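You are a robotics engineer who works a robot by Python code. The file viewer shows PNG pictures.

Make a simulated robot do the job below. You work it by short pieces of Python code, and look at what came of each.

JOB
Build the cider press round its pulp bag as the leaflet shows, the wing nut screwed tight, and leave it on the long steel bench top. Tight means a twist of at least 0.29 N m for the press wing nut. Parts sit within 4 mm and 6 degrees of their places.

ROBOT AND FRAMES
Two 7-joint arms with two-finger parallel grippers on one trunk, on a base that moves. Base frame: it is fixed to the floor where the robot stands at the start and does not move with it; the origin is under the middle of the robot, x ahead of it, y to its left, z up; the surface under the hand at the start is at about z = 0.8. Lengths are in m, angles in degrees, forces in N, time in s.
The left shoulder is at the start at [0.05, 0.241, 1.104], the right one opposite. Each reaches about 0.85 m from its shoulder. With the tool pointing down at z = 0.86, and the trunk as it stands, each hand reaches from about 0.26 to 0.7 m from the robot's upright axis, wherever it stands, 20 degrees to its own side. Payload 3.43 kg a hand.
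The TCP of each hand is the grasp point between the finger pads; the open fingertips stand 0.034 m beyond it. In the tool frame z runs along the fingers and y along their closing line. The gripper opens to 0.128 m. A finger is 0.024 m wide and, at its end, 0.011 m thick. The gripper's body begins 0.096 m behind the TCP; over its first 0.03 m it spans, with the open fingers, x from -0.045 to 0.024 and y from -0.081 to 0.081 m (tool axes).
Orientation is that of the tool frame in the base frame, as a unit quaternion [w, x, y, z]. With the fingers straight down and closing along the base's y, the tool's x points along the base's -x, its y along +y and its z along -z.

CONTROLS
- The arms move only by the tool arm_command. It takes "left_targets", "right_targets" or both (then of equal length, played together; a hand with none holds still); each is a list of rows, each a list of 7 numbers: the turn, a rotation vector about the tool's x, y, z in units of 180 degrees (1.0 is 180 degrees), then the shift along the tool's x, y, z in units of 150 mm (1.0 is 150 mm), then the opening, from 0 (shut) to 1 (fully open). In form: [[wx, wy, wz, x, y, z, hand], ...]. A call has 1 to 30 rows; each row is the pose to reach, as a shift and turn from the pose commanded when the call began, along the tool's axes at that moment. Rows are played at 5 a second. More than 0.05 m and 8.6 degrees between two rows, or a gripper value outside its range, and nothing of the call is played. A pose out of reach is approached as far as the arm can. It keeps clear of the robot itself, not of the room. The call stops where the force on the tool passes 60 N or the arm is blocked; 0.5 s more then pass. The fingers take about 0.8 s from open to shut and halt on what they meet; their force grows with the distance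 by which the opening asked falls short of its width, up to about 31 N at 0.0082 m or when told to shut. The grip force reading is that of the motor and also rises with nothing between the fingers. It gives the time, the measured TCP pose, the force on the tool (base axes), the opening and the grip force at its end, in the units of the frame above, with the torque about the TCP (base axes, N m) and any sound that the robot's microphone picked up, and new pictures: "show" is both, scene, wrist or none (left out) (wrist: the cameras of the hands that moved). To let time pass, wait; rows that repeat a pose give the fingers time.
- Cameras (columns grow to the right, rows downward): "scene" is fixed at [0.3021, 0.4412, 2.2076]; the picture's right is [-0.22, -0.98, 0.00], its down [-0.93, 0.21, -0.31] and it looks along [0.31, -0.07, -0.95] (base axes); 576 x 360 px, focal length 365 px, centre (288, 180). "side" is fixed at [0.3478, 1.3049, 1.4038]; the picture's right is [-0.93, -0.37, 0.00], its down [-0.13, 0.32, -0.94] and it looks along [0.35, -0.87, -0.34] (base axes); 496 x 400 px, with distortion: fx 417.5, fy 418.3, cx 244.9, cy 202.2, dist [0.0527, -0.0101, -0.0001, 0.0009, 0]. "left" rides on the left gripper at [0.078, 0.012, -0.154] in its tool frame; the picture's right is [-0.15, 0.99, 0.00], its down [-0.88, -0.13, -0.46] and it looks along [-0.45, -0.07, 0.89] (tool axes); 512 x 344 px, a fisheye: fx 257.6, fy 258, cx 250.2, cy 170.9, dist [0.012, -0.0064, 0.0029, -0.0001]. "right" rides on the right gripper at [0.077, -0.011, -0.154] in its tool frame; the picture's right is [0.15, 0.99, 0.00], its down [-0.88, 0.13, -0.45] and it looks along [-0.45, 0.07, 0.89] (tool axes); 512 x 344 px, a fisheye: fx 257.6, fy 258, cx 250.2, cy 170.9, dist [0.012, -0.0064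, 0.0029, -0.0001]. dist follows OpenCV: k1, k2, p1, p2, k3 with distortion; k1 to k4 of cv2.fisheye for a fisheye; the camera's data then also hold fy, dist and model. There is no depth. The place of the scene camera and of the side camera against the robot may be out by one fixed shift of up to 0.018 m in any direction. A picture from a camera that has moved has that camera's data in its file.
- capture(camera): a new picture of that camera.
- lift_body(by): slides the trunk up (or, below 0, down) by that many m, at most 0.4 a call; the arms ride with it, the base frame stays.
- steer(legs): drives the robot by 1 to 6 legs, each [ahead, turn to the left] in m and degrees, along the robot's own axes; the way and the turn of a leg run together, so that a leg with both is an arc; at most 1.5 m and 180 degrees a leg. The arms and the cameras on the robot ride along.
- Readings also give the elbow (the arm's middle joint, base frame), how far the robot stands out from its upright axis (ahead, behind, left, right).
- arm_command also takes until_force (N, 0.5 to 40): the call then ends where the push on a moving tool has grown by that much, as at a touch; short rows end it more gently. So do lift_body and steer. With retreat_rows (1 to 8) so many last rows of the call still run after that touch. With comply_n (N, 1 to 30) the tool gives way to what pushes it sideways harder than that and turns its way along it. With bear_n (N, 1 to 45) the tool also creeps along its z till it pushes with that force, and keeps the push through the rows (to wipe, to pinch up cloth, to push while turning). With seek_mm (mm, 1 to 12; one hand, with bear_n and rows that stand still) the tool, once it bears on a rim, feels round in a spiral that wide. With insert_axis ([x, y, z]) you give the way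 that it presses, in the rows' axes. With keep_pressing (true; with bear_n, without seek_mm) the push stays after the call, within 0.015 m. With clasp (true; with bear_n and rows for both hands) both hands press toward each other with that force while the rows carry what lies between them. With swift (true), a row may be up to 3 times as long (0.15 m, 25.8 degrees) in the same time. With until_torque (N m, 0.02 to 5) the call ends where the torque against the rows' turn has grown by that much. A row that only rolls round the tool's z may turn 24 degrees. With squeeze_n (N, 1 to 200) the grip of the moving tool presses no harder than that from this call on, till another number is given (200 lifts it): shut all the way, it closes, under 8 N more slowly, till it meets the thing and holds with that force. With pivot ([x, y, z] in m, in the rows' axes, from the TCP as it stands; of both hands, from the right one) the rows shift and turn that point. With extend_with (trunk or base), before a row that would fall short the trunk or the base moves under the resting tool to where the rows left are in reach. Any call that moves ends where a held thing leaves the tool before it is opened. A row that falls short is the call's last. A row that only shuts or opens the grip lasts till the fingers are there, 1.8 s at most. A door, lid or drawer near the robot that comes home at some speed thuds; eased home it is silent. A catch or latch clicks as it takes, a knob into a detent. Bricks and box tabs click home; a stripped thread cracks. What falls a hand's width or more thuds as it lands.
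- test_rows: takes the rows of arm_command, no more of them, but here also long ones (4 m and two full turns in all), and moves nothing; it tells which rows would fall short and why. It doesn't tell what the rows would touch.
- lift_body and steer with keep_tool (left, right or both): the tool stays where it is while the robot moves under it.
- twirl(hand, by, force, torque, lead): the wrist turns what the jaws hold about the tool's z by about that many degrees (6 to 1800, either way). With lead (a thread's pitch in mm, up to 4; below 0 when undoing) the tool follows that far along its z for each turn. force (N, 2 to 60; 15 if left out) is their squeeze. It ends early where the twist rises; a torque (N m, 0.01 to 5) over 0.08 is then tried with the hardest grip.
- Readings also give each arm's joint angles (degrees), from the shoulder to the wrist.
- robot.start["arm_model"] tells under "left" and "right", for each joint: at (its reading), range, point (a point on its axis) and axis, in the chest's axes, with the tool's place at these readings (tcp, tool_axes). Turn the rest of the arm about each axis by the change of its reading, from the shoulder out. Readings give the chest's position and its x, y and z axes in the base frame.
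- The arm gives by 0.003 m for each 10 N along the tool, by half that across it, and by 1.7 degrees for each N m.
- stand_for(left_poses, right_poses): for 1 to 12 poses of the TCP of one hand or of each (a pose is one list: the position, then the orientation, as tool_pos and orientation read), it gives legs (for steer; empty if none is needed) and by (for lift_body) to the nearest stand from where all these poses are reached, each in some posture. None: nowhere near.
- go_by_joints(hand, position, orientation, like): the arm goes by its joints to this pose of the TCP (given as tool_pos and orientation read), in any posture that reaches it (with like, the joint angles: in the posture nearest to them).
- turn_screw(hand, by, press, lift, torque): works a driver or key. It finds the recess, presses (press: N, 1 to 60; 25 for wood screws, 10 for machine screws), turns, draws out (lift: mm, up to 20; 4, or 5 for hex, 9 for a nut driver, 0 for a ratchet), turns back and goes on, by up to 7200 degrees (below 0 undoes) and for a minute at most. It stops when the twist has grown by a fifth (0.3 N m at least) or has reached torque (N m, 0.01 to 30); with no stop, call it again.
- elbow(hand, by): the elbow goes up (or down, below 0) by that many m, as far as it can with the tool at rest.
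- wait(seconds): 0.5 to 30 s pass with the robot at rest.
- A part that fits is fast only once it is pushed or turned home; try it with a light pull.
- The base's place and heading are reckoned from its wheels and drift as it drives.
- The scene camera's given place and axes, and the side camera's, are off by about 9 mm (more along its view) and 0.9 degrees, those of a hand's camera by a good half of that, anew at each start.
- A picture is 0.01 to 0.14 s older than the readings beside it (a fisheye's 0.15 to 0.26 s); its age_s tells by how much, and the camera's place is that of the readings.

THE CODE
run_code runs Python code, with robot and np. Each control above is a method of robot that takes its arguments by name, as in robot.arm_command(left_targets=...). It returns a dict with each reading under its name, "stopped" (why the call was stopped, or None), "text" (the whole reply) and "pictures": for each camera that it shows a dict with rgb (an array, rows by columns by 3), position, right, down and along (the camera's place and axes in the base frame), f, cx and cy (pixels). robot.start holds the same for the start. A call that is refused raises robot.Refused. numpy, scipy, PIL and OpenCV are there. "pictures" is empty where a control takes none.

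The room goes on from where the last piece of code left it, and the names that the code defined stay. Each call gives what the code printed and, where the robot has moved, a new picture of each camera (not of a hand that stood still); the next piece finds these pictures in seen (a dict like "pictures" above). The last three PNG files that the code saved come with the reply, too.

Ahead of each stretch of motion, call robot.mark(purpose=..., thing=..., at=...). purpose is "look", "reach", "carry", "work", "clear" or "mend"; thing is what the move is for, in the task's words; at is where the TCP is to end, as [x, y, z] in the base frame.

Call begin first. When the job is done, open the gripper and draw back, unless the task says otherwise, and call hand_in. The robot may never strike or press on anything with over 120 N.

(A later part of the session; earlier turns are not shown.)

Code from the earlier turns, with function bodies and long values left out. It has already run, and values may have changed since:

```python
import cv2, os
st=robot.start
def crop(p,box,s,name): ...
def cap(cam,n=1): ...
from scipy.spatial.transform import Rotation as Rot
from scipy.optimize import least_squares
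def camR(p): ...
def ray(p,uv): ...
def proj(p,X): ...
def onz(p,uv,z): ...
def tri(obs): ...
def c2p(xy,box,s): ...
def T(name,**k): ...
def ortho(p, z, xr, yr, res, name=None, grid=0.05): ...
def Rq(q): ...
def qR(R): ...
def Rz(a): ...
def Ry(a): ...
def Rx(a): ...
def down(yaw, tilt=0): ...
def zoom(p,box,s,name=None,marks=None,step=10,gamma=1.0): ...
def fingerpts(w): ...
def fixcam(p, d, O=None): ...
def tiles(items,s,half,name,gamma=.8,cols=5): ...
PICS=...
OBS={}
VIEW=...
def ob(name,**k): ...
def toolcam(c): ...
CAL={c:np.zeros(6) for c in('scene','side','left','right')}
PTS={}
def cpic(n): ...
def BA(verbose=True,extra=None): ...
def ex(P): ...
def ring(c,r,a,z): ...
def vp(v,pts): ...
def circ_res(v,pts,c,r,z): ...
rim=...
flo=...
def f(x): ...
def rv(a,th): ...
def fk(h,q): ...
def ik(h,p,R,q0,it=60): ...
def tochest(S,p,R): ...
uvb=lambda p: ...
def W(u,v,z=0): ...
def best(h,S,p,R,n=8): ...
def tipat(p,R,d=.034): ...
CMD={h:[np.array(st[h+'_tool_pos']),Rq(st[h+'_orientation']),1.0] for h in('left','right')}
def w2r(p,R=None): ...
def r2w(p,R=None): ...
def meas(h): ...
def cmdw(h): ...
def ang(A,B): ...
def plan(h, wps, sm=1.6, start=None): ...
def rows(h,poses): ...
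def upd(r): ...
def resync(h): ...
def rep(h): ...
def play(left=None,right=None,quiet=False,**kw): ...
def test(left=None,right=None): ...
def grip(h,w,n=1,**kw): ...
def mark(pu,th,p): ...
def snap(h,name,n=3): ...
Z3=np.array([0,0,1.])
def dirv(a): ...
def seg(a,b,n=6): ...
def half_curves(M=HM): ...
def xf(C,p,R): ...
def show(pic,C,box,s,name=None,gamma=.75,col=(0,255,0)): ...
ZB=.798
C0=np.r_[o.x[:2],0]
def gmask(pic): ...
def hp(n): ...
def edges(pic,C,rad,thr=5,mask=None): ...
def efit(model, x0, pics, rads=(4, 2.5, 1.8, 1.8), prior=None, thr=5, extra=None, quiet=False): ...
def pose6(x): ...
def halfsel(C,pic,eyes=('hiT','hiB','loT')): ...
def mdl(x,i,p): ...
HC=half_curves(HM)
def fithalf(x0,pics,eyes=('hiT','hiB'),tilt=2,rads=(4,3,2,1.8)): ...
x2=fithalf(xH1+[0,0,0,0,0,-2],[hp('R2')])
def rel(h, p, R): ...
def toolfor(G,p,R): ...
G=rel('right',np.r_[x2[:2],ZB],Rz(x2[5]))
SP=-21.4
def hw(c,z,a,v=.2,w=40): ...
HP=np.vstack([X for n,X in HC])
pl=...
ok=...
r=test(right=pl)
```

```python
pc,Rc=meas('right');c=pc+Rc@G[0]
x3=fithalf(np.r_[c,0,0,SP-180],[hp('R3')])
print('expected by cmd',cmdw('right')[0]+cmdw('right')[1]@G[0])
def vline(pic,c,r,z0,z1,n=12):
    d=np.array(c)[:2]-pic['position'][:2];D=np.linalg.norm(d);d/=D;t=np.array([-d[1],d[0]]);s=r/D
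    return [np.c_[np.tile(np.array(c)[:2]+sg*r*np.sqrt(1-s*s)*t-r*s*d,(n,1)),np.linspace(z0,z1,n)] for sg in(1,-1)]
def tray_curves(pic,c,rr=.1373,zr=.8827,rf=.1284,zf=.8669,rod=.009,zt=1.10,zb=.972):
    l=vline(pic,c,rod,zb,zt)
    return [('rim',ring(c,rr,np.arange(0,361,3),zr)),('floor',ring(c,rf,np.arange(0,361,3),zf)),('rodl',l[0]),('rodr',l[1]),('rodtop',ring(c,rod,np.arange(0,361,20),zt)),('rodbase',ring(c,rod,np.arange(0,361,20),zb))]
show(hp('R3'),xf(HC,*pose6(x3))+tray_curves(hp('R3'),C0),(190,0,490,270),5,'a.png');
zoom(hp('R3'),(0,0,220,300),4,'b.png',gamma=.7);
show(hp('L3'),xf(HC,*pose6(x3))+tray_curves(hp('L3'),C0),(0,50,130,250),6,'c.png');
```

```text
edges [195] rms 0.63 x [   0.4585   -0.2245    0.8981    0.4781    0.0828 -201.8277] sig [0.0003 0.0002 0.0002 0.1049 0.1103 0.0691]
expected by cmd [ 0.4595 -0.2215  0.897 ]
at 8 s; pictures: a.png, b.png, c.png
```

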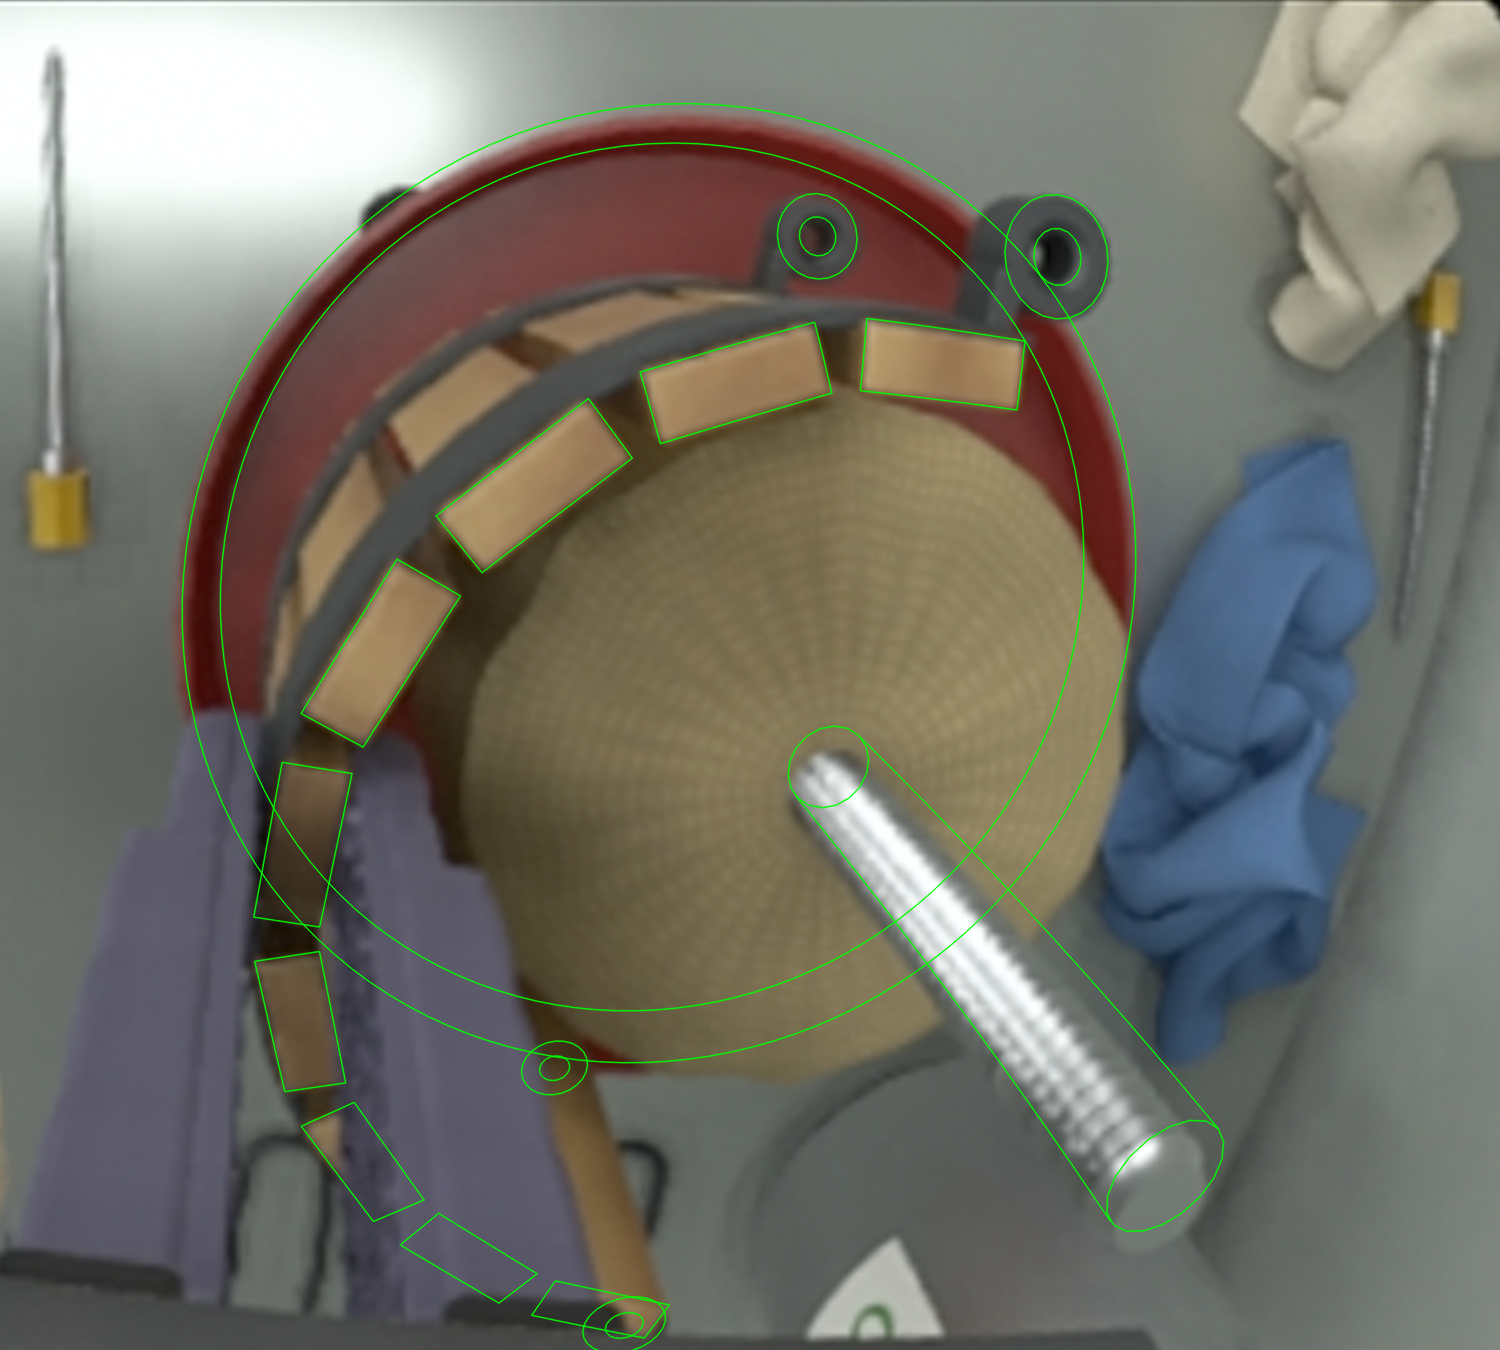

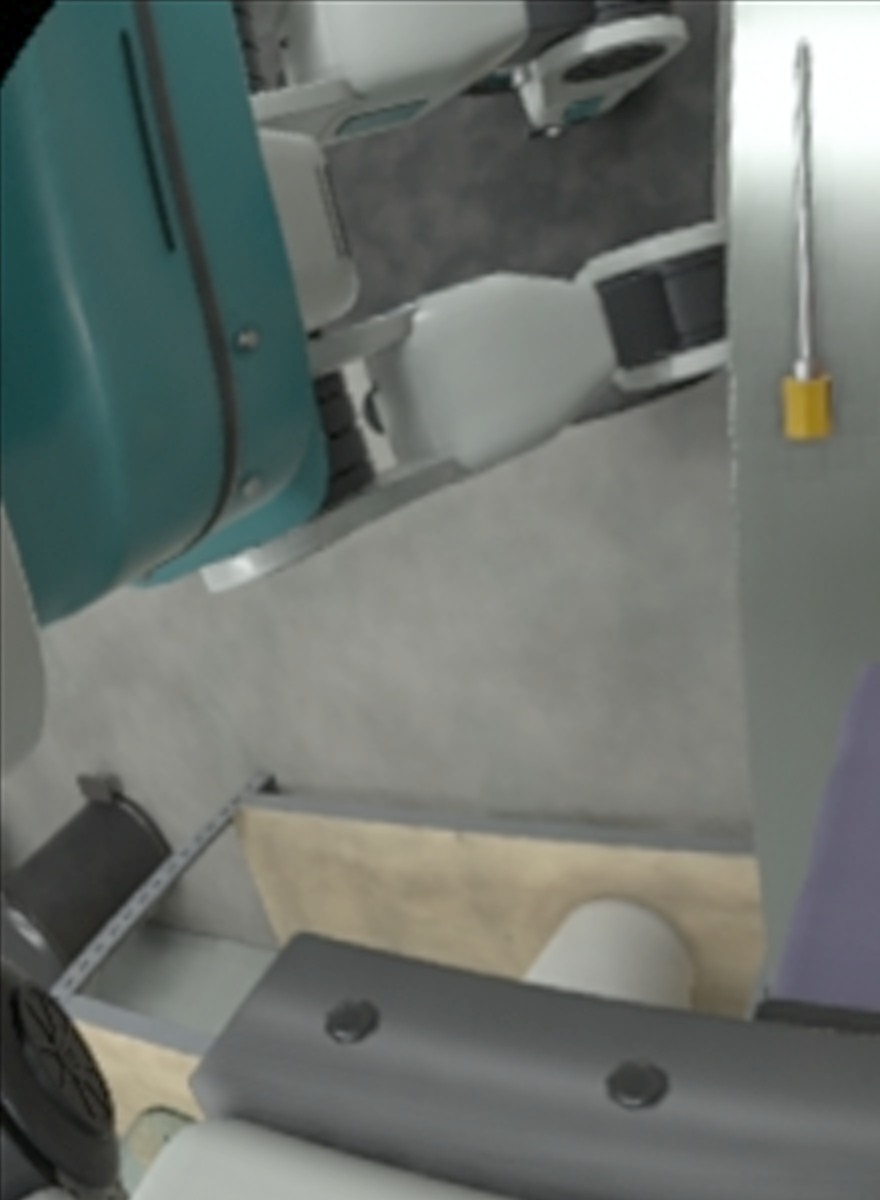

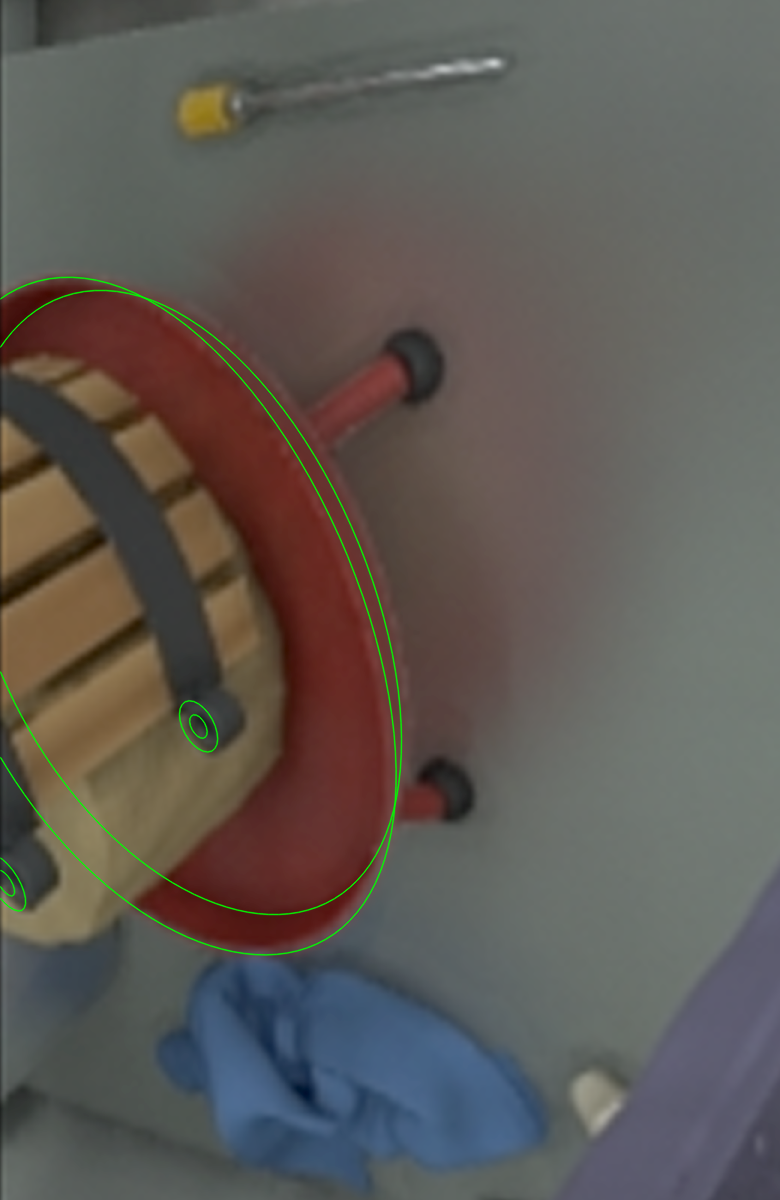

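```python
VIEW.update(R3a=('R3',(190,0),5),L3c=('L3',(0,50),6))
ob('pinA_head',R3a=(58,508),L3c=(205,110));ob('pinA_tip',R3a=(55,47),L3c=(512,63));ob('pinB_head',R3a=(1440,303));ob('pinB_tip',R3a=(1398,640))
ob('rod_top',R3a=(1156,1198));ob('rod_base',R3a=(824,778));ob('foot1',L3c=(410,365));ob('foot2',L3c=(443,790),sct=(215,388))
ob('h1_eB',R3a=(817,236),L3c=(205,722))
exo=ex
def ex(P):
    return np.r_[exo(P),(P['rod_top']-P['rod_base'])[:2]/.0005,(P['foot1']-P['foot2'])[2]/.001]
BA(False,extra=ex)
for c in CAL: print(c,CAL[c])
for n in PICS:
    if 'd' in PICS[n]: print(n,PICS[n]['d'])
for n in('pinA_head','pinA_tip','pinB_head','pinB_tip','rod_top','rod_base','foot1','foot2','h1_eB'): print(n,PTS[n],{pn:np.round(proj(cpic(pn),PTS[n])[0]-uv,1).tolist() for pn,uv in OBS[n].items()})
for n in('R1','R2','R3'):
    t,Rt=PICS[n]['tool'];p=PICS[n]['p'];print(n,(p['position']-t)@Rt,(camR(p)@Rt)[2])
rim['R3a']=[(176,600),(205,420),(300,260),(450,160),(680,110),(850,145),(960,205),(1090,385),(1130,560)]
flo['R3a']=[(218,620),(250,430),(340,280),(480,185),(670,148),(840,175),(940,235),(1050,400),(1080,540)]
o=least_squares(lambda x:np.concatenate([circ_res(v,l,x[:2],x[2],x[3])*(1 if v[0]=='R' else .5) for v,l in rim.items()]+[circ_res(v,l,x[:2],x[4],x[5]) for v,l in flo.items()]),[.48,-.228,.14,.88,.13,.86]);print('tray',o.x,o.fun.round(1));TRAY=o.x
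o=least_squares(lambda x:np.r_[circ_res('R3a',rim['R3a'],x,TRAY[2],TRAY[3]),circ_res('R3a',flo['R3a'],x,TRAY[4],TRAY[5])],C0[:2]);print('tray in R3',o.x)
print('rod in R3',onz(cpic('R3'),OBS['rod_top']['R3'],PTS['rod_top'][2]),onz(cpic('R3'),OBS['rod_base']['R3'],PTS['rod_base'][2]))
x3=fithalf(x3,[hp('R3')],rads=(3,2,1.8))
```

```text
scene [-0.0019 -0.0032  0.0064 -0.0088  0.0029  0.007 ]
side [-0.0048  0.0025 -0.007   0.0009  0.0111  0.0046]
left [-0.0037 -0.0042  0.0037 -0.005  -0.0096 -0.0021]
right [ 0.0015 -0.0049  0.0003 -0.0016 -0.0013  0.007 ]
L0 [ 0.      0.0001 -0.0001 -0.0005  0.0001 -0.0002]
R0 [-0.0004 -0.0006 -0.0001  0.0013 -0.0011  0.0006]
R1 [-0.0001 -0.0001 -0.0002  0.0001 -0.0002  0.0002]
R2 [ 0.  0. -0. -0. -0. -0.]
R3 [ 0.0004 -0.0006 -0.0002  0.0011  0.0011 -0.0012]
L3 [-0.      0.0001 -0.0001 -0.0002 -0.0003 -0.0005]
pinA_head [ 0.3063 -0.1748  0.8082] {'sc': [-0.1, -0.3], 'sd': [-0.1, -0.3], 'L0': [0.0, -0.3], 'R3': [0.0, 0.1], 'L3': [0.1, -0.1]}
pinA_tip [ 0.3375 -0.0337  0.7964] {'sc': [-0.0, 0.2], 'sd': [0.4, 0.2], 'L0': [-0.3, -0.1], 'R0': [-0.1, 0.6], 'R3': [0.2, -0.1], 'L3': [-0.1, -0.2]}
pinB_head [ 0.8363 -0.1629  0.8083] {'sc': [0.2, -0.2], 'R0': [-0.1, -0.4], 'R3': [0.2, -0.2]}
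pinB_tip [ 0.8218 -0.3032  0.8058] {'sc': [0.1, 0.0], 'R0': [-0.3, 0.1], 'R3': [-0.1, -0.3]}
rod_top [ 0.477  -0.2263  1.1045] {'R0': [-0.7, -0.4], 'R3': [0.3, -0.4]}
rod_base [ 0.4769 -0.2265  0.9807] {'R0': [1.0, -0.1], 'sc': [0.5, -0.7], 'R3': [0.1, 0.1]}
foot1 [ 0.4272 -0.1118  0.8019] {'R1': [-0.1, 0.0], 'L0': [0.1, 0.0], 'sc': [-0.5, 0.3], 'L3': [-0.1, 0.1]}
foot2 [ 0.5952 -0.1782  0.802 ] {'L3': [0.0, -0.0], 'sc': [0.0, -0.0]}
h1_eB [ 0.4988 -0.1253  0.943 ] {'R3': [-0.2, 0.0], 'L3': [0.1, 0.5]}
R1 [ 0.0768 -0.0109 -0.1542] [-0.4488  0.0667  0.8911]
R2 [ 0.0771 -0.0108 -0.1541] [-0.4502  0.0668  0.8904]
R3 [ 0.0768 -0.0107 -0.1545] [-0.4525  0.067   0.8892]
tray [ 0.4791 -0.2293  0.1371  0.8836  0.1283  0.8684] [ 0.7  1.6  0.2 -1.1 -0.2 -0.6 -0.3  0.  -0.5 -1.  -0.1  0.9  0.8 -0.5 -0.4  0.1 -0.  -0.5 -0.2 -0.1  0.4  0.3  0.1  0.1  0.2 -0.1  0.1 -0.1  1.1  1.7  0.5
  0.2  0.4  0.4  0.2 -0.1 -0.3 -0.6 -0.  -0.9 -0.8 -1.  -1.1  0.1  2.2  3.5  1.  -0.5 -0.9 -0.2 -1.3 -0.3 -0.  -1.5 -0.8 -0.2 -1.1 -1.2 -0.5  0.1 -0.9 -0.9
 -0.2  0.1 -1.2  0.8 -0.5 -0.2 -0.1  0.2  2.1  0.2 -0.7  0.1  1.7  0.9 -0.3  1.4  1.8  0.1  0. ]
tray in R3 [ 0.4783 -0.2282]
rod in R3 [[ 0.4768 -0.2265  1.1045]] [[ 0.4768 -0.2263  0.9807]]
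edges [195] rms 0.63 x [   0.4594   -0.2234    0.8985    0.375     0.1305 -201.706 ] sig [0.0003 0.0002 0.0002 0.1049 0.1106 0.0692]
at 8 s; pictures: none, as the robot has not moved
```

```python
C0=np.array([.4787,-.2287,0]);ZF=.868
pc,Rc=cmdw('right')
d=np.array([.4783-x3[0],-.2282-x3[1],0])
tg=pc+d+Z3*(ZF-x3[2])
mark('carry','basket half',tg)
play(right=plan('right',[(pc+d*.9-Z3*.012,None,None,.06),(tg+Z3*.007,None,None,.05)]))
r=play(right=plan('right',[(tg-Z3*.006,None,None,.012)],sm=.5),until_force=4)
snap('right','R4');snap('left','L4')
x4=fithalf(np.r_[.4783,-.2282,ZF,0,0,x3[5]],[hp('R4')])
show(hp('R4'),xf(HC,*pose6(x4))+tray_curves(hp('R4'),C0,*TRAY[2:],rod=.008,zt=1.101,zb=.975),(190,0,490,270),5,'a.png');
```

```text
STOP None ["right joints allow a turn about the tool's z of: [200.0, -170.0]"]
right t 8.9 p [ 0.396  -0.1938  1.0239] err mm [-0.7  1.2 -0.6] deg [ 0.2 -0.1  0.1] F [0.9, 0.0, -4.6] T [0.06, 0.12, 0.01] w 0.0124 gf 30.6 
   q [130.8, 44.9, -110.2, 110.2, -60.4, 89.9, -10.1] elbow [ 0.232  -0.4497  1.2501]
STOP stopped in row 5 (right hand): the force on the tool changed by as much as was asked; the commanded pose now lies on the row's line, as far along as the tool got ["right joints allow a turn about the tool's z of: [200.0, -170.0]", "stopped in row 5 (right hand): the force on the tool changed by as much as was asked; the commanded pose now lies on the row's line, as far along as the tool got"]
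right t 10.4 p [ 0.3966 -0.1966  1.0198] err mm [0. 0. 0.] deg [0. 0. 0.] F [-0.6, 0.2, -2.0] T [-0.02, 0.07, 0.01] w 0.0124 gf 30.5 
   q [130.2, 45.3, -110.4, 110.7, -61.2, 89.4, -10.1] elbow [ 0.2314 -0.4486  1.2481]
edges [199] rms 0.67 x [   0.4784   -0.2262    0.8692    0.2088    0.2773 -201.962 ] sig [0.0003 0.0002 0.0002 0.0939 0.1176 0.0759]
at 10 s; pictures: scene, right, side, a.png
```

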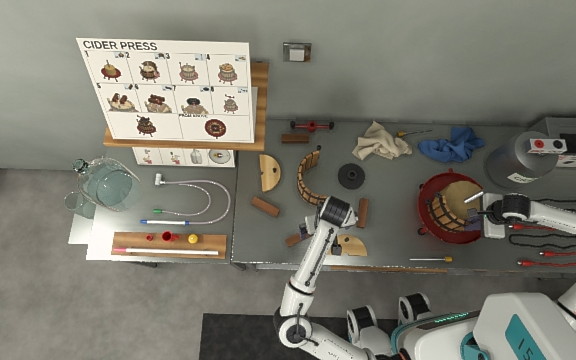

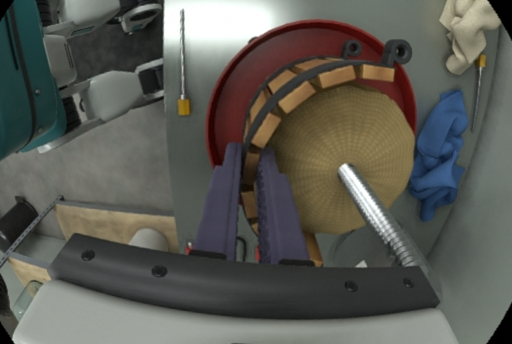

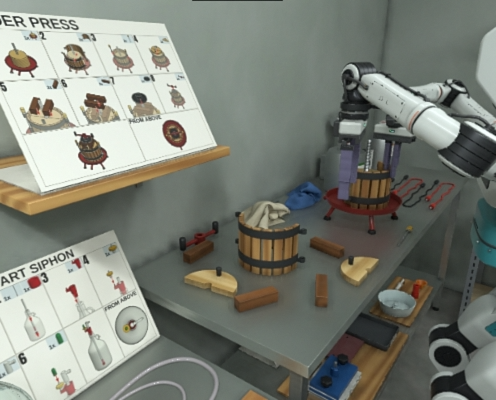

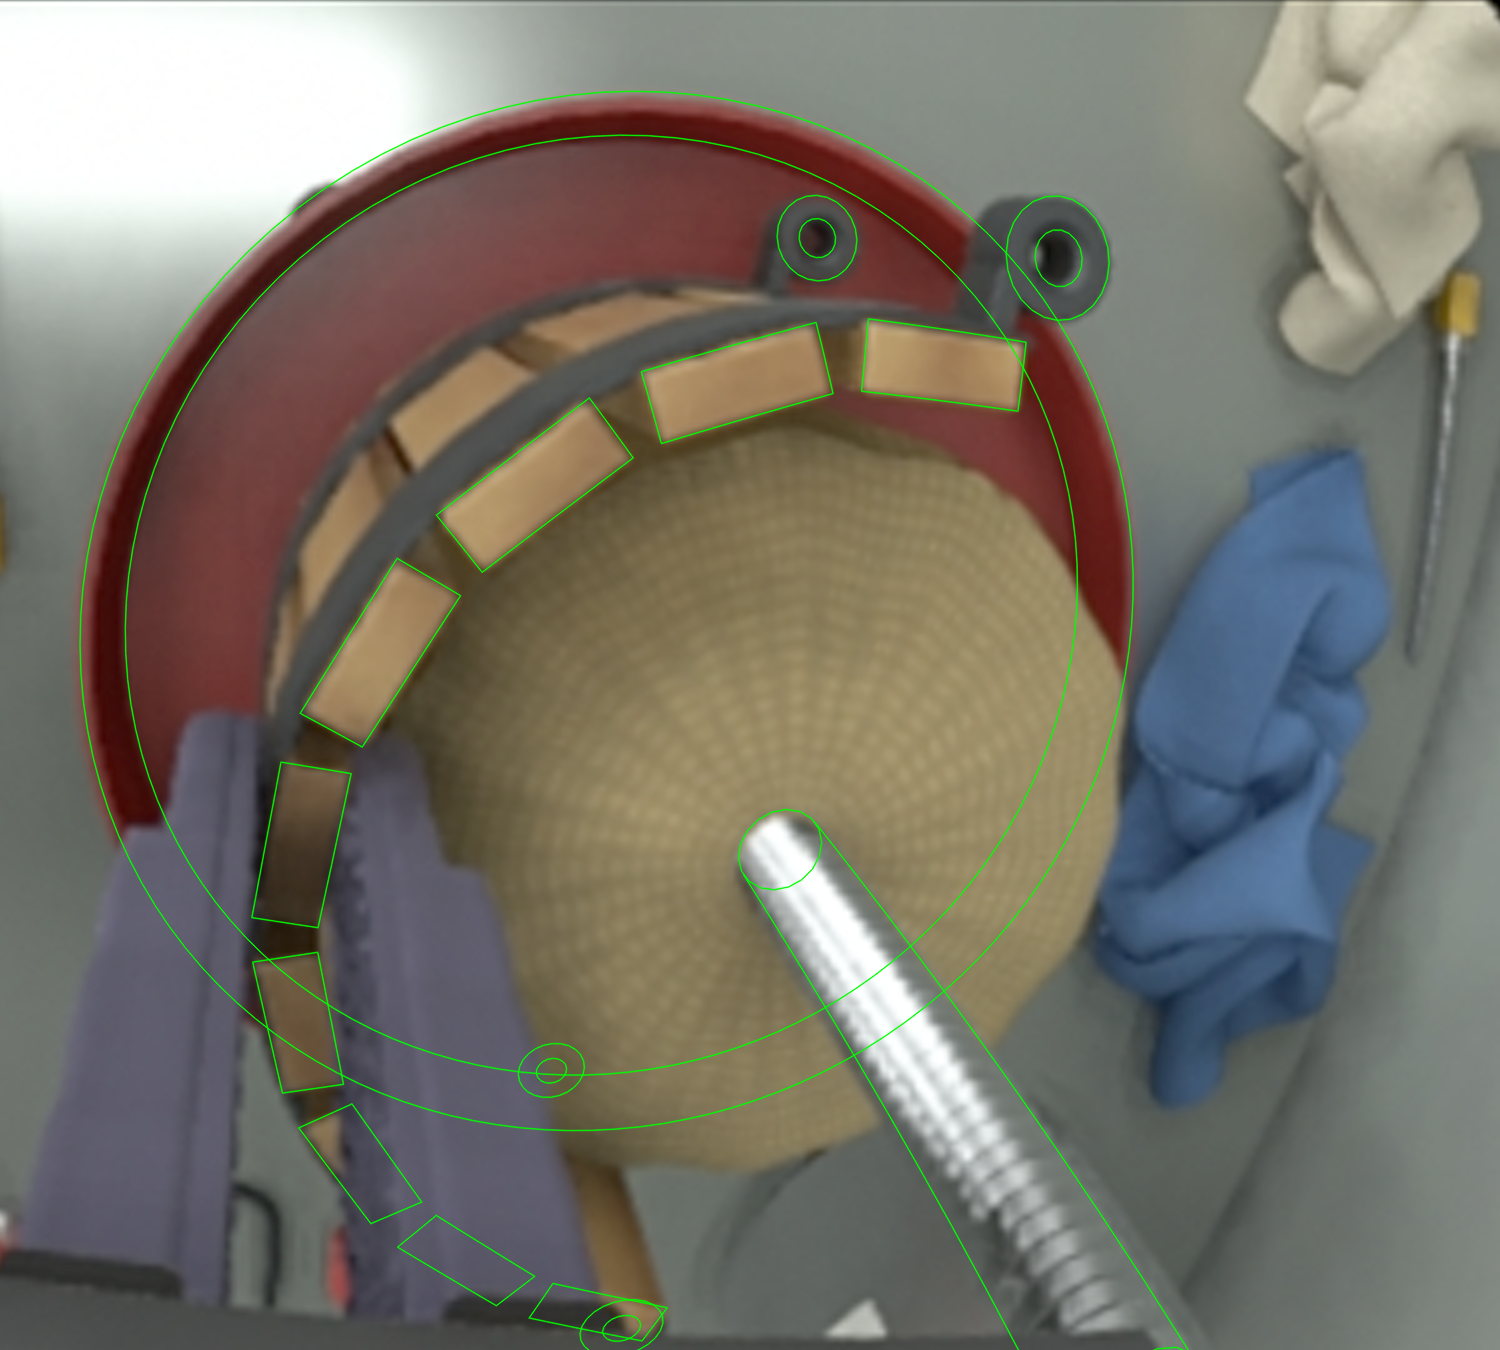

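```python
def arcs(c,spec): return [(n,ring(c,r,np.arange(a0,a1+.1,3),z)) for n,r,z,a0,a1 in spec]
def mdl(x,i,p):
    sp={0:[('rim',x[2],x[3],-60,290),('fl',x[4],x[5],-30,230)],1:[('rim',x[2],x[3],10,230),('fl',x[4],x[5],170,235),('fl',x[4],x[5],-5,40)],2:[('rim',x[2],x[3],-10,175),('fl',x[4],x[5],-5,175)],3:[('rim',x[2],x[3],-15,190),('fl',x[4],x[5],-5,185)],4:[('rim',x[2],x[3],0,190)]}[i]
    return arcs(x[:2]+(x[6:8] if i==3 else 0),sp)
pp=[hp(n) for n in('R0','R1','R3','R4','L4')]
xt=efit(mdl,np.r_[C0[:2],TRAY[2:],0,0],pp,rads=(2.5,2,1.8),prior=[.003]*8)
xr=efit(lambda x,i,p:[('r',l) for l in vline(p,x[:2],x[2],.98,1.09,20)]+[('b',ring(x[:2],x[2],np.arange(40,200,15),x[3]))],[.4787,-.2287,.008,.975],[hp('R4'),hp('R3'),hp('R0'),hp('R1')],rads=(3,2,2),prior=[.003,.003,.001,.004])
print('half minus tray in R4',x4[:2]-xt[:2]-xt[6:8])
show(hp('R4'),mdl(xt,3,0),(190,0,490,270),4,'a.png');show(hp('R0'),mdl(xt,0,0),(70,0,290,200),5,'b.png');
show(hp('L4'),xf(HC,*pose6(x4))+mdl(xt,4,0),(0,50,130,250),6,'c.png');
```

```text
edges [169, 86, 117, 126, 55] rms 0.7 x [ 0.4782 -0.2294  0.1348  0.8865  0.1272  0.8692 -0.001   0.0009] sig [0.0001 0.0001 0.0001 0.0002 0.0002 0.0005 0.0001 0.0001]
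edges [45, 48, 48, 15] rms 0.79 x [ 0.4791 -0.2278  0.0072  0.9775] sig [0.0002 0.0003 0.0001 0.0004]
half minus tray in R4 [0.0012 0.0023]
at 10 s; pictures: a.png, b.png, c.png
```

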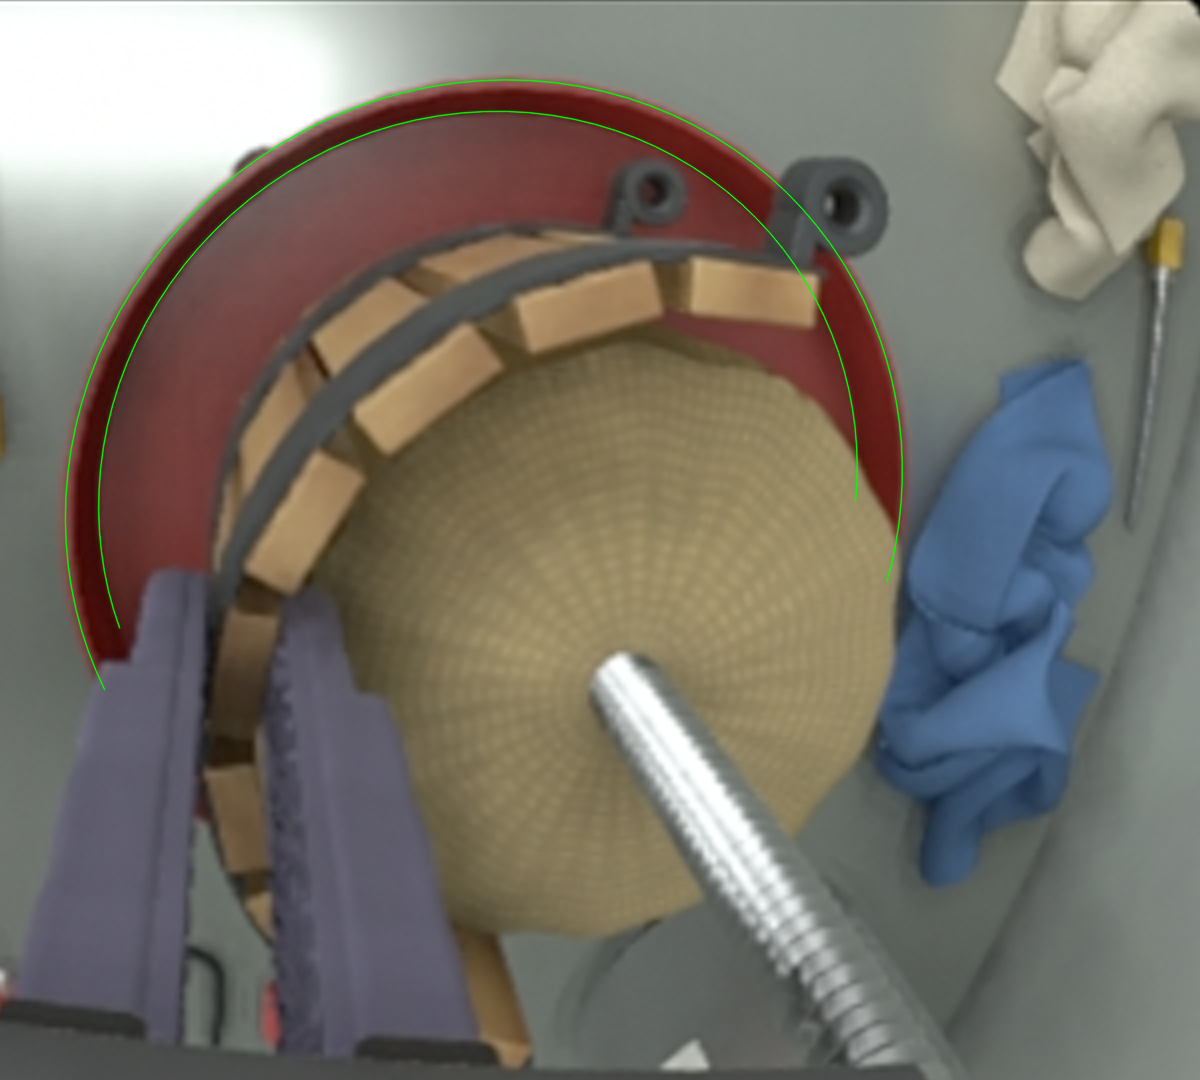

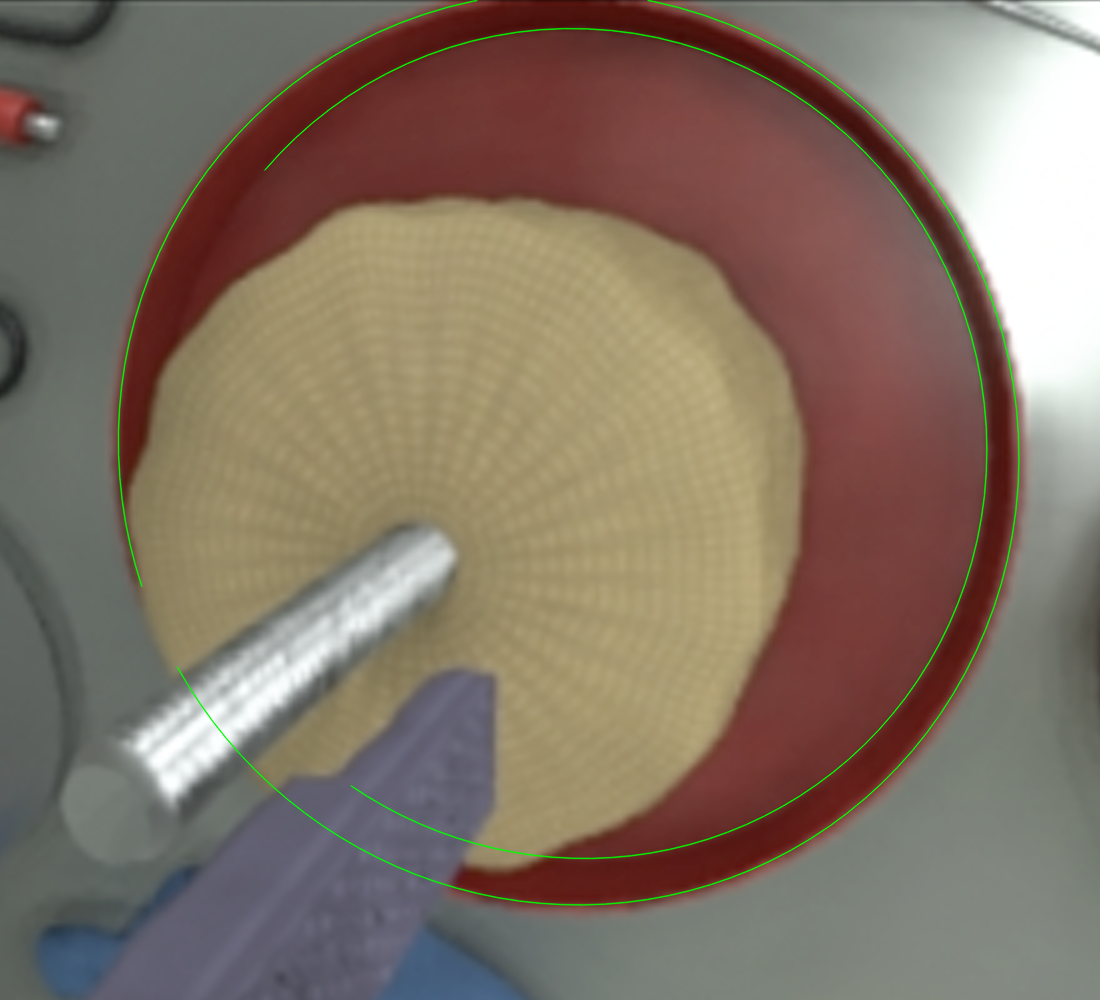

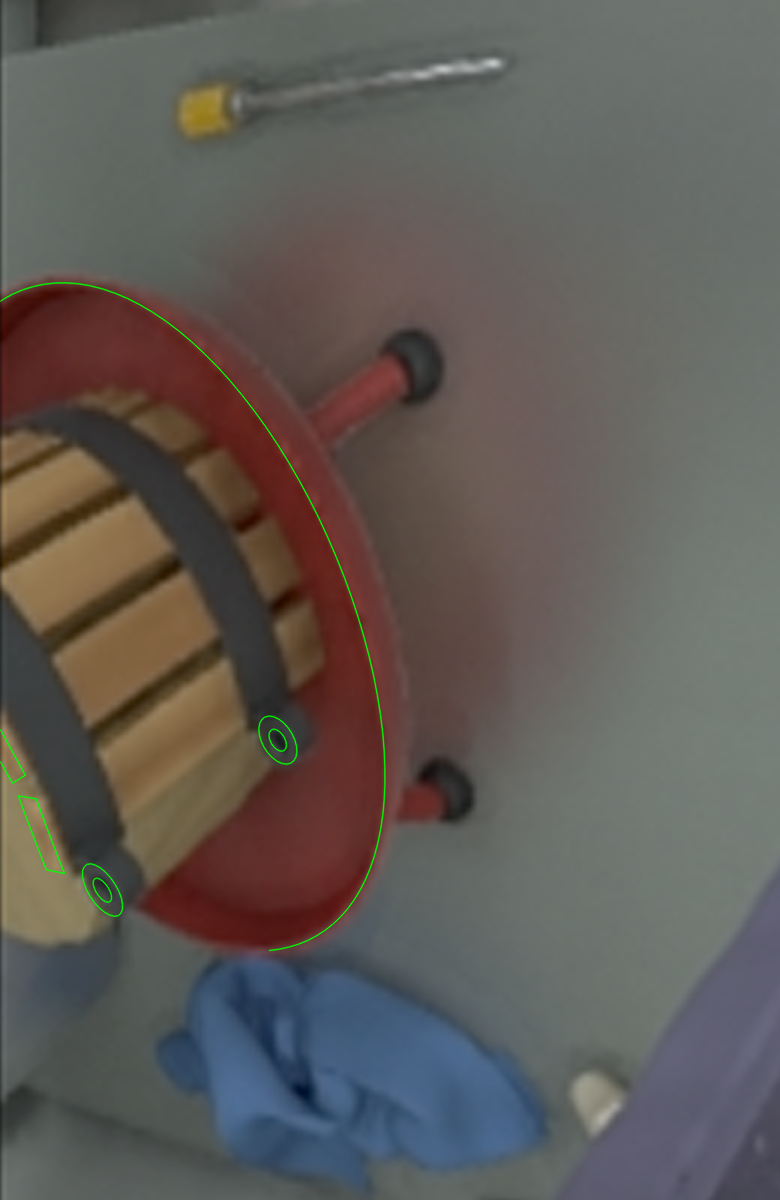

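```python
TRAY=xt[:6].copy();C0=np.array([.4785,-.2287,0]);ZF=.869
def play(left=None,right=None,quiet=False,**kw):
    D={h:list(v) for h,v in(('left',left),('right',right)) if v}
    n=max(len(v) for v in D.values())
    for v in D.values(): v+= [v[-1]]*(n-len(v))
    parts=int(np.ceil(n/30));m=int(np.ceil(n/parts))
    for i in range(0,n,m):
        old={h:cmdw(h)+(CMD[h][2],) for h in D}
        r=robot.arm_command(**{h+'_targets':rows(h,v[i:i+m]) for h,v in D.items()},**kw);upd(r)
        for h,v in D.items():
            p,R,g=v[i:i+m][-1];CMD[h]=list(w2r(p,R))+[g]
            if any(k in kw for k in('bear_n','comply_n')): resync(h)
            elif r['stopped']:
                if "on the row's line" in r['stopped'] and 'retreat_rows' not in kw:
                    L=[old[h]]+v[i:i+m];pm,Rm=meas(h);bb=None
                    for a,b in zip(L[:-1],L[1:]):
                        dr=Rot.from_matrix(b[1]@a[1].T).as_rotvec()
                        for s in np.linspace(0,1,21):
                            q=a[0]+s*(b[0]-a[0]);Q=Rot.from_rotvec(s*dr).as_matrix()@a[1];e=np.linalg.norm(q-pm)**2+(ang(Q,Rm)*.002)**2
                            if bb is None or e<bb[0]: bb=(e,q,Q,b[2])
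                    CMD[h]=list(w2r(bb[1],bb[2]))+[bb[3]]
                else: resync(h)
        extra=[l for l in r['text'].split('\n') if l.split(':')[0] not in st and l!=r['stopped']]
        if r['stopped'] or extra: print('STOP' if r['stopped'] else 'info',r['stopped'] or '',extra)
        if r['stopped']: break
    if not quiet:
        for h in D: rep(h)
    return r
CMD['right'][0][:2]=tg[:2];CMD['right'][1]=Rc.copy()
pc,Rc=cmdw('right');t2=pc+[-.0005,-.0022,-.0003]
mark('carry','basket half',t2)
play(right=plan('right',[(t2,None,None,.012)],sm=.5))
snap('right','R5')
def tray_in(n,spec=None):
    sp=[('rim',TRAY[2],TRAY[3],-15,190),('fl',TRAY[4],TRAY[5],-5,185)] if spec is None else [(k,TRAY[2 if k=='rim' else 4],TRAY[3 if k=='rim' else 5],a,b) for k,a,b in spec]
    return efit(lambda x,i,p:arcs(x,sp),C0[:2],[hp(n)],rads=(3,2,1.8),prior=[.003]*2)
x5=fithalf(np.r_[.4783,-.2282,ZF,0,0,x3[5]],[hp('R5')]);tt=tray_in('R5');print('half-tray',x5[:2]-tt)
```

```text
info  ["right joints allow a turn about the tool's z of: [200.0, -170.0]"]
right t 11.0 p [ 0.3967 -0.1992  1.0192] err mm [ 0.5 -2.  -0.3] deg [ 0.1 -0.1  0.1] F [0.4, 0.5, -3.0] T [0.03, 0.11, -0.01] w 0.0124 gf 30.4 
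   q [130.2, 45.6, -110.5, 110.6, -61.3, 89.6, -10.4] elbow [ 0.2334 -0.4485  1.2479]
edges [197] rms 0.65 x [   0.4787   -0.2306    0.8687    0.1496    0.0447 -201.8116] sig [0.0003 0.0002 0.0002 0.0984 0.1141 0.0724]
edges [126] rms 0.74 x [ 0.4765 -0.2322] sig [0.0001 0.0001]
half-tray [0.0023 0.0016]
at 11 s; pictures: scene, side
```

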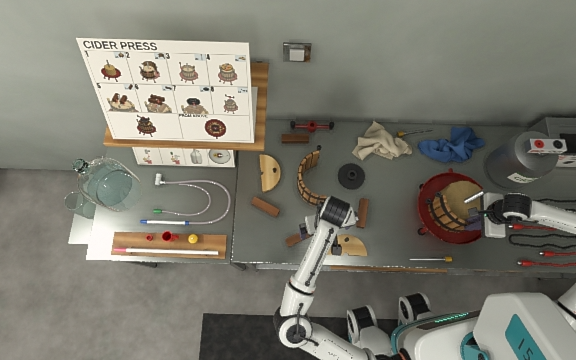

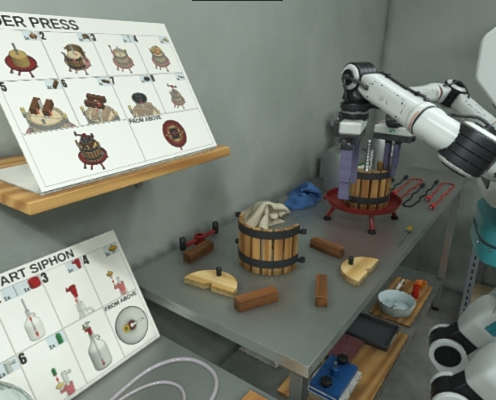

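```python
r=robot.capture(camera='right');print({k:v for k,v in r.items() if k!='pictures'},r['pictures']['right']['age_s'],r['pictures']['right']['position'],PICS['R5']['p']['position'],PICS['R4']['p']['position'])
snap('right','R6')
for n in('R4','R5','R6'):
    x5=fithalf(np.r_[.4783,-.2282,ZF,0,0,x3[5]],[hp(n)]);tt=tray_in(n);print(n,'half-tray',x5[:2]-tt)
def shift(a,b,box):
    x0,y0,x1,y1=box;A=cv2.cvtColor(a['rgb'],7).astype(np.float32);B=cv2.cvtColor(b['rgb'],7).astype(np.float32)
    w=np.eye(2,3,dtype=np.float32);w[:,2]=(x0,y0)
    cc,w=cv2.findTransformECC(A[y0:y1,x0:x1],B,w,cv2.MOTION_TRANSLATION,(3,100,1e-6),None,3);return w[:,2]-(x0,y0)
for nm,box in(('pin',(170,85,200,125)),('eye',(380,35,415,68)),('rod',(325,150,370,190)),('cloth',(420,90,470,200))):
    print(nm,shift(PICS['R4']['p'],PICS['R5']['p'],box),shift(PICS['R4']['p'],PICS['R6']['p'],box))
for X in(PTS['pinA_head'],[.4785,-.2287,.977]): print(proj(cpic('R5'),X)-proj(cpic('R4'),X),proj(cpic('R6'),X)-proj(cpic('R4'),X))
```

```text
{'stopped': None, 'text': 'taken', 'taken': ''} 0.212 [ 0.4121 -0.1227  1.1725] [ 0.4121 -0.1227  1.1725] [ 0.4124 -0.1186  1.1728]
edges [199] rms 0.67 x [   0.4784   -0.2262    0.8692    0.2081    0.2765 -201.9618] sig [0.0003 0.0002 0.0002 0.0939 0.1177 0.0759]
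edges [126] rms 0.73 x [ 0.4772 -0.2285] sig [0.0001 0.0001]
R4 half-tray [0.0012 0.0023]
edges [197] rms 0.65 x [   0.4787   -0.2306    0.8687    0.1496    0.0447 -201.8116] sig [0.0003 0.0002 0.0002 0.0984 0.1141 0.0724]
edges [126] rms 0.74 x [ 0.4765 -0.2322] sig [0.0001 0.0001]
R5 half-tray [0.0023 0.0016]
edges [200] rms 0.66 x [   0.4786   -0.2306    0.8687    0.1193    0.126  -201.7922] sig [0.0003 0.0002 0.0002 0.097  0.1152 0.073 ]
edges [126] rms 0.74 x [ 0.4765 -0.2322] sig [0.0001 0.0001]
R6 half-tray [0.0021 0.0016]
pin [-0.0945 -0.6194] [-0.0939 -0.6124]
eye [ 0.116  -0.1478] [ 0.1009 -0.148 ]
rod [-0.1579 -0.6032] [-0.135 -0.577]
cloth [ 0.1562 -0.2689] [ 0.1279 -0.2814]
[[-0.4308 -2.8721]] [[-0.4308 -2.8721]]
[[ 0.4991 -4.2226]] [[ 0.4991 -4.2226]]
at 11 s; pictures: none, as the robot has not moved
```

```python
def settle(s=.5):
    r=robot.wait(seconds=s);upd(r);return r
r=settle();print(r['text'])
snap('right','R6');print(PICS['R6']['p']['position'])
x5=fithalf(np.r_[.4783,-.2282,ZF,0,0,x3[5]],[hp('R6')]);tt=tray_in('R6');print('half-tray',x5[:2]-tt)
for nm,box in(('pin',(170,85,200,125)),('eye',(380,35,415,68)),('rod',(325,150,370,190)),('cloth',(420,90,470,200))):
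    print(nm,shift(PICS['R4']['p'],PICS['R6']['p'],box))
```

```text
t: 11.5
left_tool_pos: [0.474, 0.2897, 1.1109]
left_orientation: [0.0, -0.001, 1.0, -0.001]
left_wrist_force: [0.4, 0.4, -0.6]
left_mean force: [0.05, 0.14, -0.09]
left_torque: [0.01, 0.0, -0.01]
left_gripper_width: 0.128
left_finger_force: 0.1
left_joint angles: [123.7, 45.1, -96.2, 80.7, 111.3, -111.1, 38.5]
left_elbow: [0.2452, 0.4479, 1.2295]
right_tool_pos: [0.3967, -0.1991, 1.0192]
right_orientation: [0.0, 0.818, 0.575, 0.001]
right_wrist_force: [0.1, 0.1, -2.8]
right_mean force: [0.37, 0.09, -2.98]
right_torque: [0.01, 0.11, 0.01]
right_gripper_width: 0.0124
right_finger_force: 31.3
right_joint angles: [130.2, 45.6, -110.5, 110.6, -61.3, 89.6, -10.4]
right_elbow: [0.2334, -0.4485, 1.2479]
trunk travel left (down, up): [-0.275, 0.126]
robot x, y, heading: [0.0015, 0.0009, -0.1]
stands out: [0.522, 0.28, 0.511, 0.517]
chest position: [0.0002, 0.0001, 1.1038]
chest axes: [[1.0, 0.0, -0.0002], [0.0, 1.0, 0.0001], [0.0002, -0.0001, 1.0]]
[ 0.4121 -0.1227  1.1725]
edges [198] rms 0.66 x [   0.4786   -0.2307    0.8687    0.0743    0.1165 -201.7877] sig [0.0003 0.0002 0.0002 0.0985 0.116  0.073 ]
edges [127] rms 0.75 x [ 0.4762 -0.2306] sig [0.0001 0.0001]
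half-tray [ 0.0024 -0.0002]
pin [-0.5846 -1.5961]
eye [ 0.2018 -0.2593]
rod [-0.4089 -2.19  ]
cloth [ 0.1613 -1.1463]
at 12 s; pictures: scene, side
```

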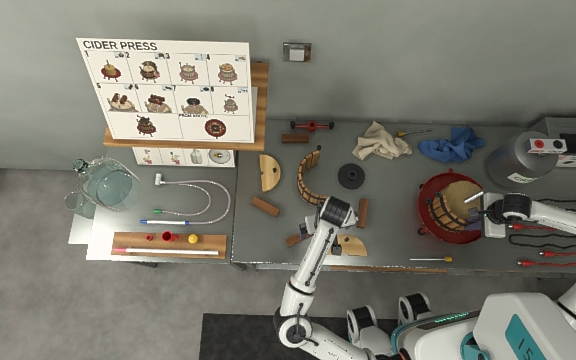

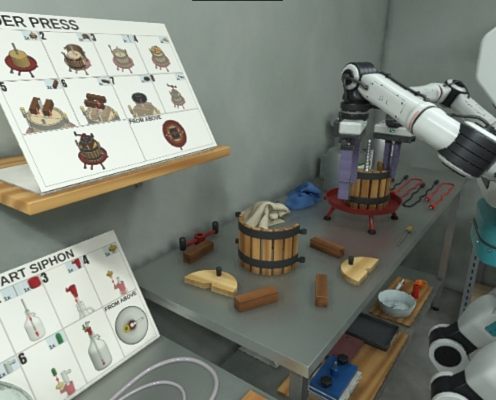

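```python
def rod_in(n,z0=.98,z1=1.07,base=(40,200)):
    return efit(lambda x,i,p:[('r',l) for l in vline(p,x[:2],.0075,z0,z1,24)]+([('b',ring(x[:2],.0075,np.arange(base[0],base[1],15),.9775))] if base else []),C0[:2],[hp(n)],rads=(3,2,2),prior=[.003,.003])
rr=rod_in('R6');print('half-rod',x5[:2]-rr)
off=x5[:2]-(rr+tt)/2;print(off)
pc,Rc=cmdw('right');t2=pc+[-off[0],-off[1]*.5,-.0015]
mark('carry','basket half',t2)
play(right=plan('right',[(t2,None,None,.012)],sm=.5))
mark('clear','basket half',t2)
grip('right',.032)
settle();snap('right','R7');snap('left','L7')
x7=fithalf(np.r_[.4783,-.23,ZF,0,0,x3[5]],[hp('R7')],tilt=.1);tt=tray_in('R7');rr=rod_in('R7');print('half-tray',x7[:2]-tt,'half-rod',x7[:2]-rr)
show(hp('R7'),xf(HC,*pose6(x7))+tray_curves(hp('R7'),tt,*TRAY[2:],rod=.0075,zt=1.101,zb=.9775),(190,0,490,270),4,'a.png');
```

```text
edges [56] rms 0.7 x [ 0.478  -0.2296] sig [0.0002 0.0002]
half-rod [ 0.0006 -0.0011]
[ 0.0015 -0.0007]
info  ["right joints allow a turn about the tool's z of: [200.0, -170.0]"]
right t 12.2 p [ 0.3953 -0.1974  1.0191] err mm [ 0.6 -0.5  1.1] deg [-0.1 -0.3  0.2] F [0.6, 0.1, -1.4] T [-0.03, 0.0, 0.05] w 0.0124 gf 31.1 
   q [130.4, 45.7, -110.4, 111.2, -61.5, 89.4, -9.9] elbow [ 0.2289 -0.4503  1.2473]
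info  ['left_mean force: [0.01, 0.13, -0.01]', 'right_mean force: [1.24, -0.29, 1.04]', "right joints allow a turn about the tool's z of: [200.0, -170.0]"]
right t 13.0 p [ 0.3948 -0.1964  1.0162] err mm [ 0.1  0.5 -1.8] deg [0.1 0.1 0.2] F [0.0, -0.5, -0.5] T [0.0, 0.0, 0.03] w 0.0325 gf 0.1 
   q [130.0, 45.6, -110.5, 111.0, -61.4, 89.4, -10.1] elbow [ 0.2308 -0.4493  1.2464]
edges [225] rms 0.64 x [   0.4785   -0.2273    0.8687    0.0513    0.018  -201.654 ] sig [0.0002 0.0002 0.0002 0.0683 0.0746 0.057 ]
edges [120] rms 0.71 x [ 0.4765 -0.2278] sig [0.0001 0.0001]
edges [56] rms 0.66 x [ 0.4787 -0.227 ] sig [0.0002 0.0003]
half-tray [0.002  0.0006] half-rod [-0.0001 -0.0003]
at 14 s; pictures: scene, right, side, a.png
```

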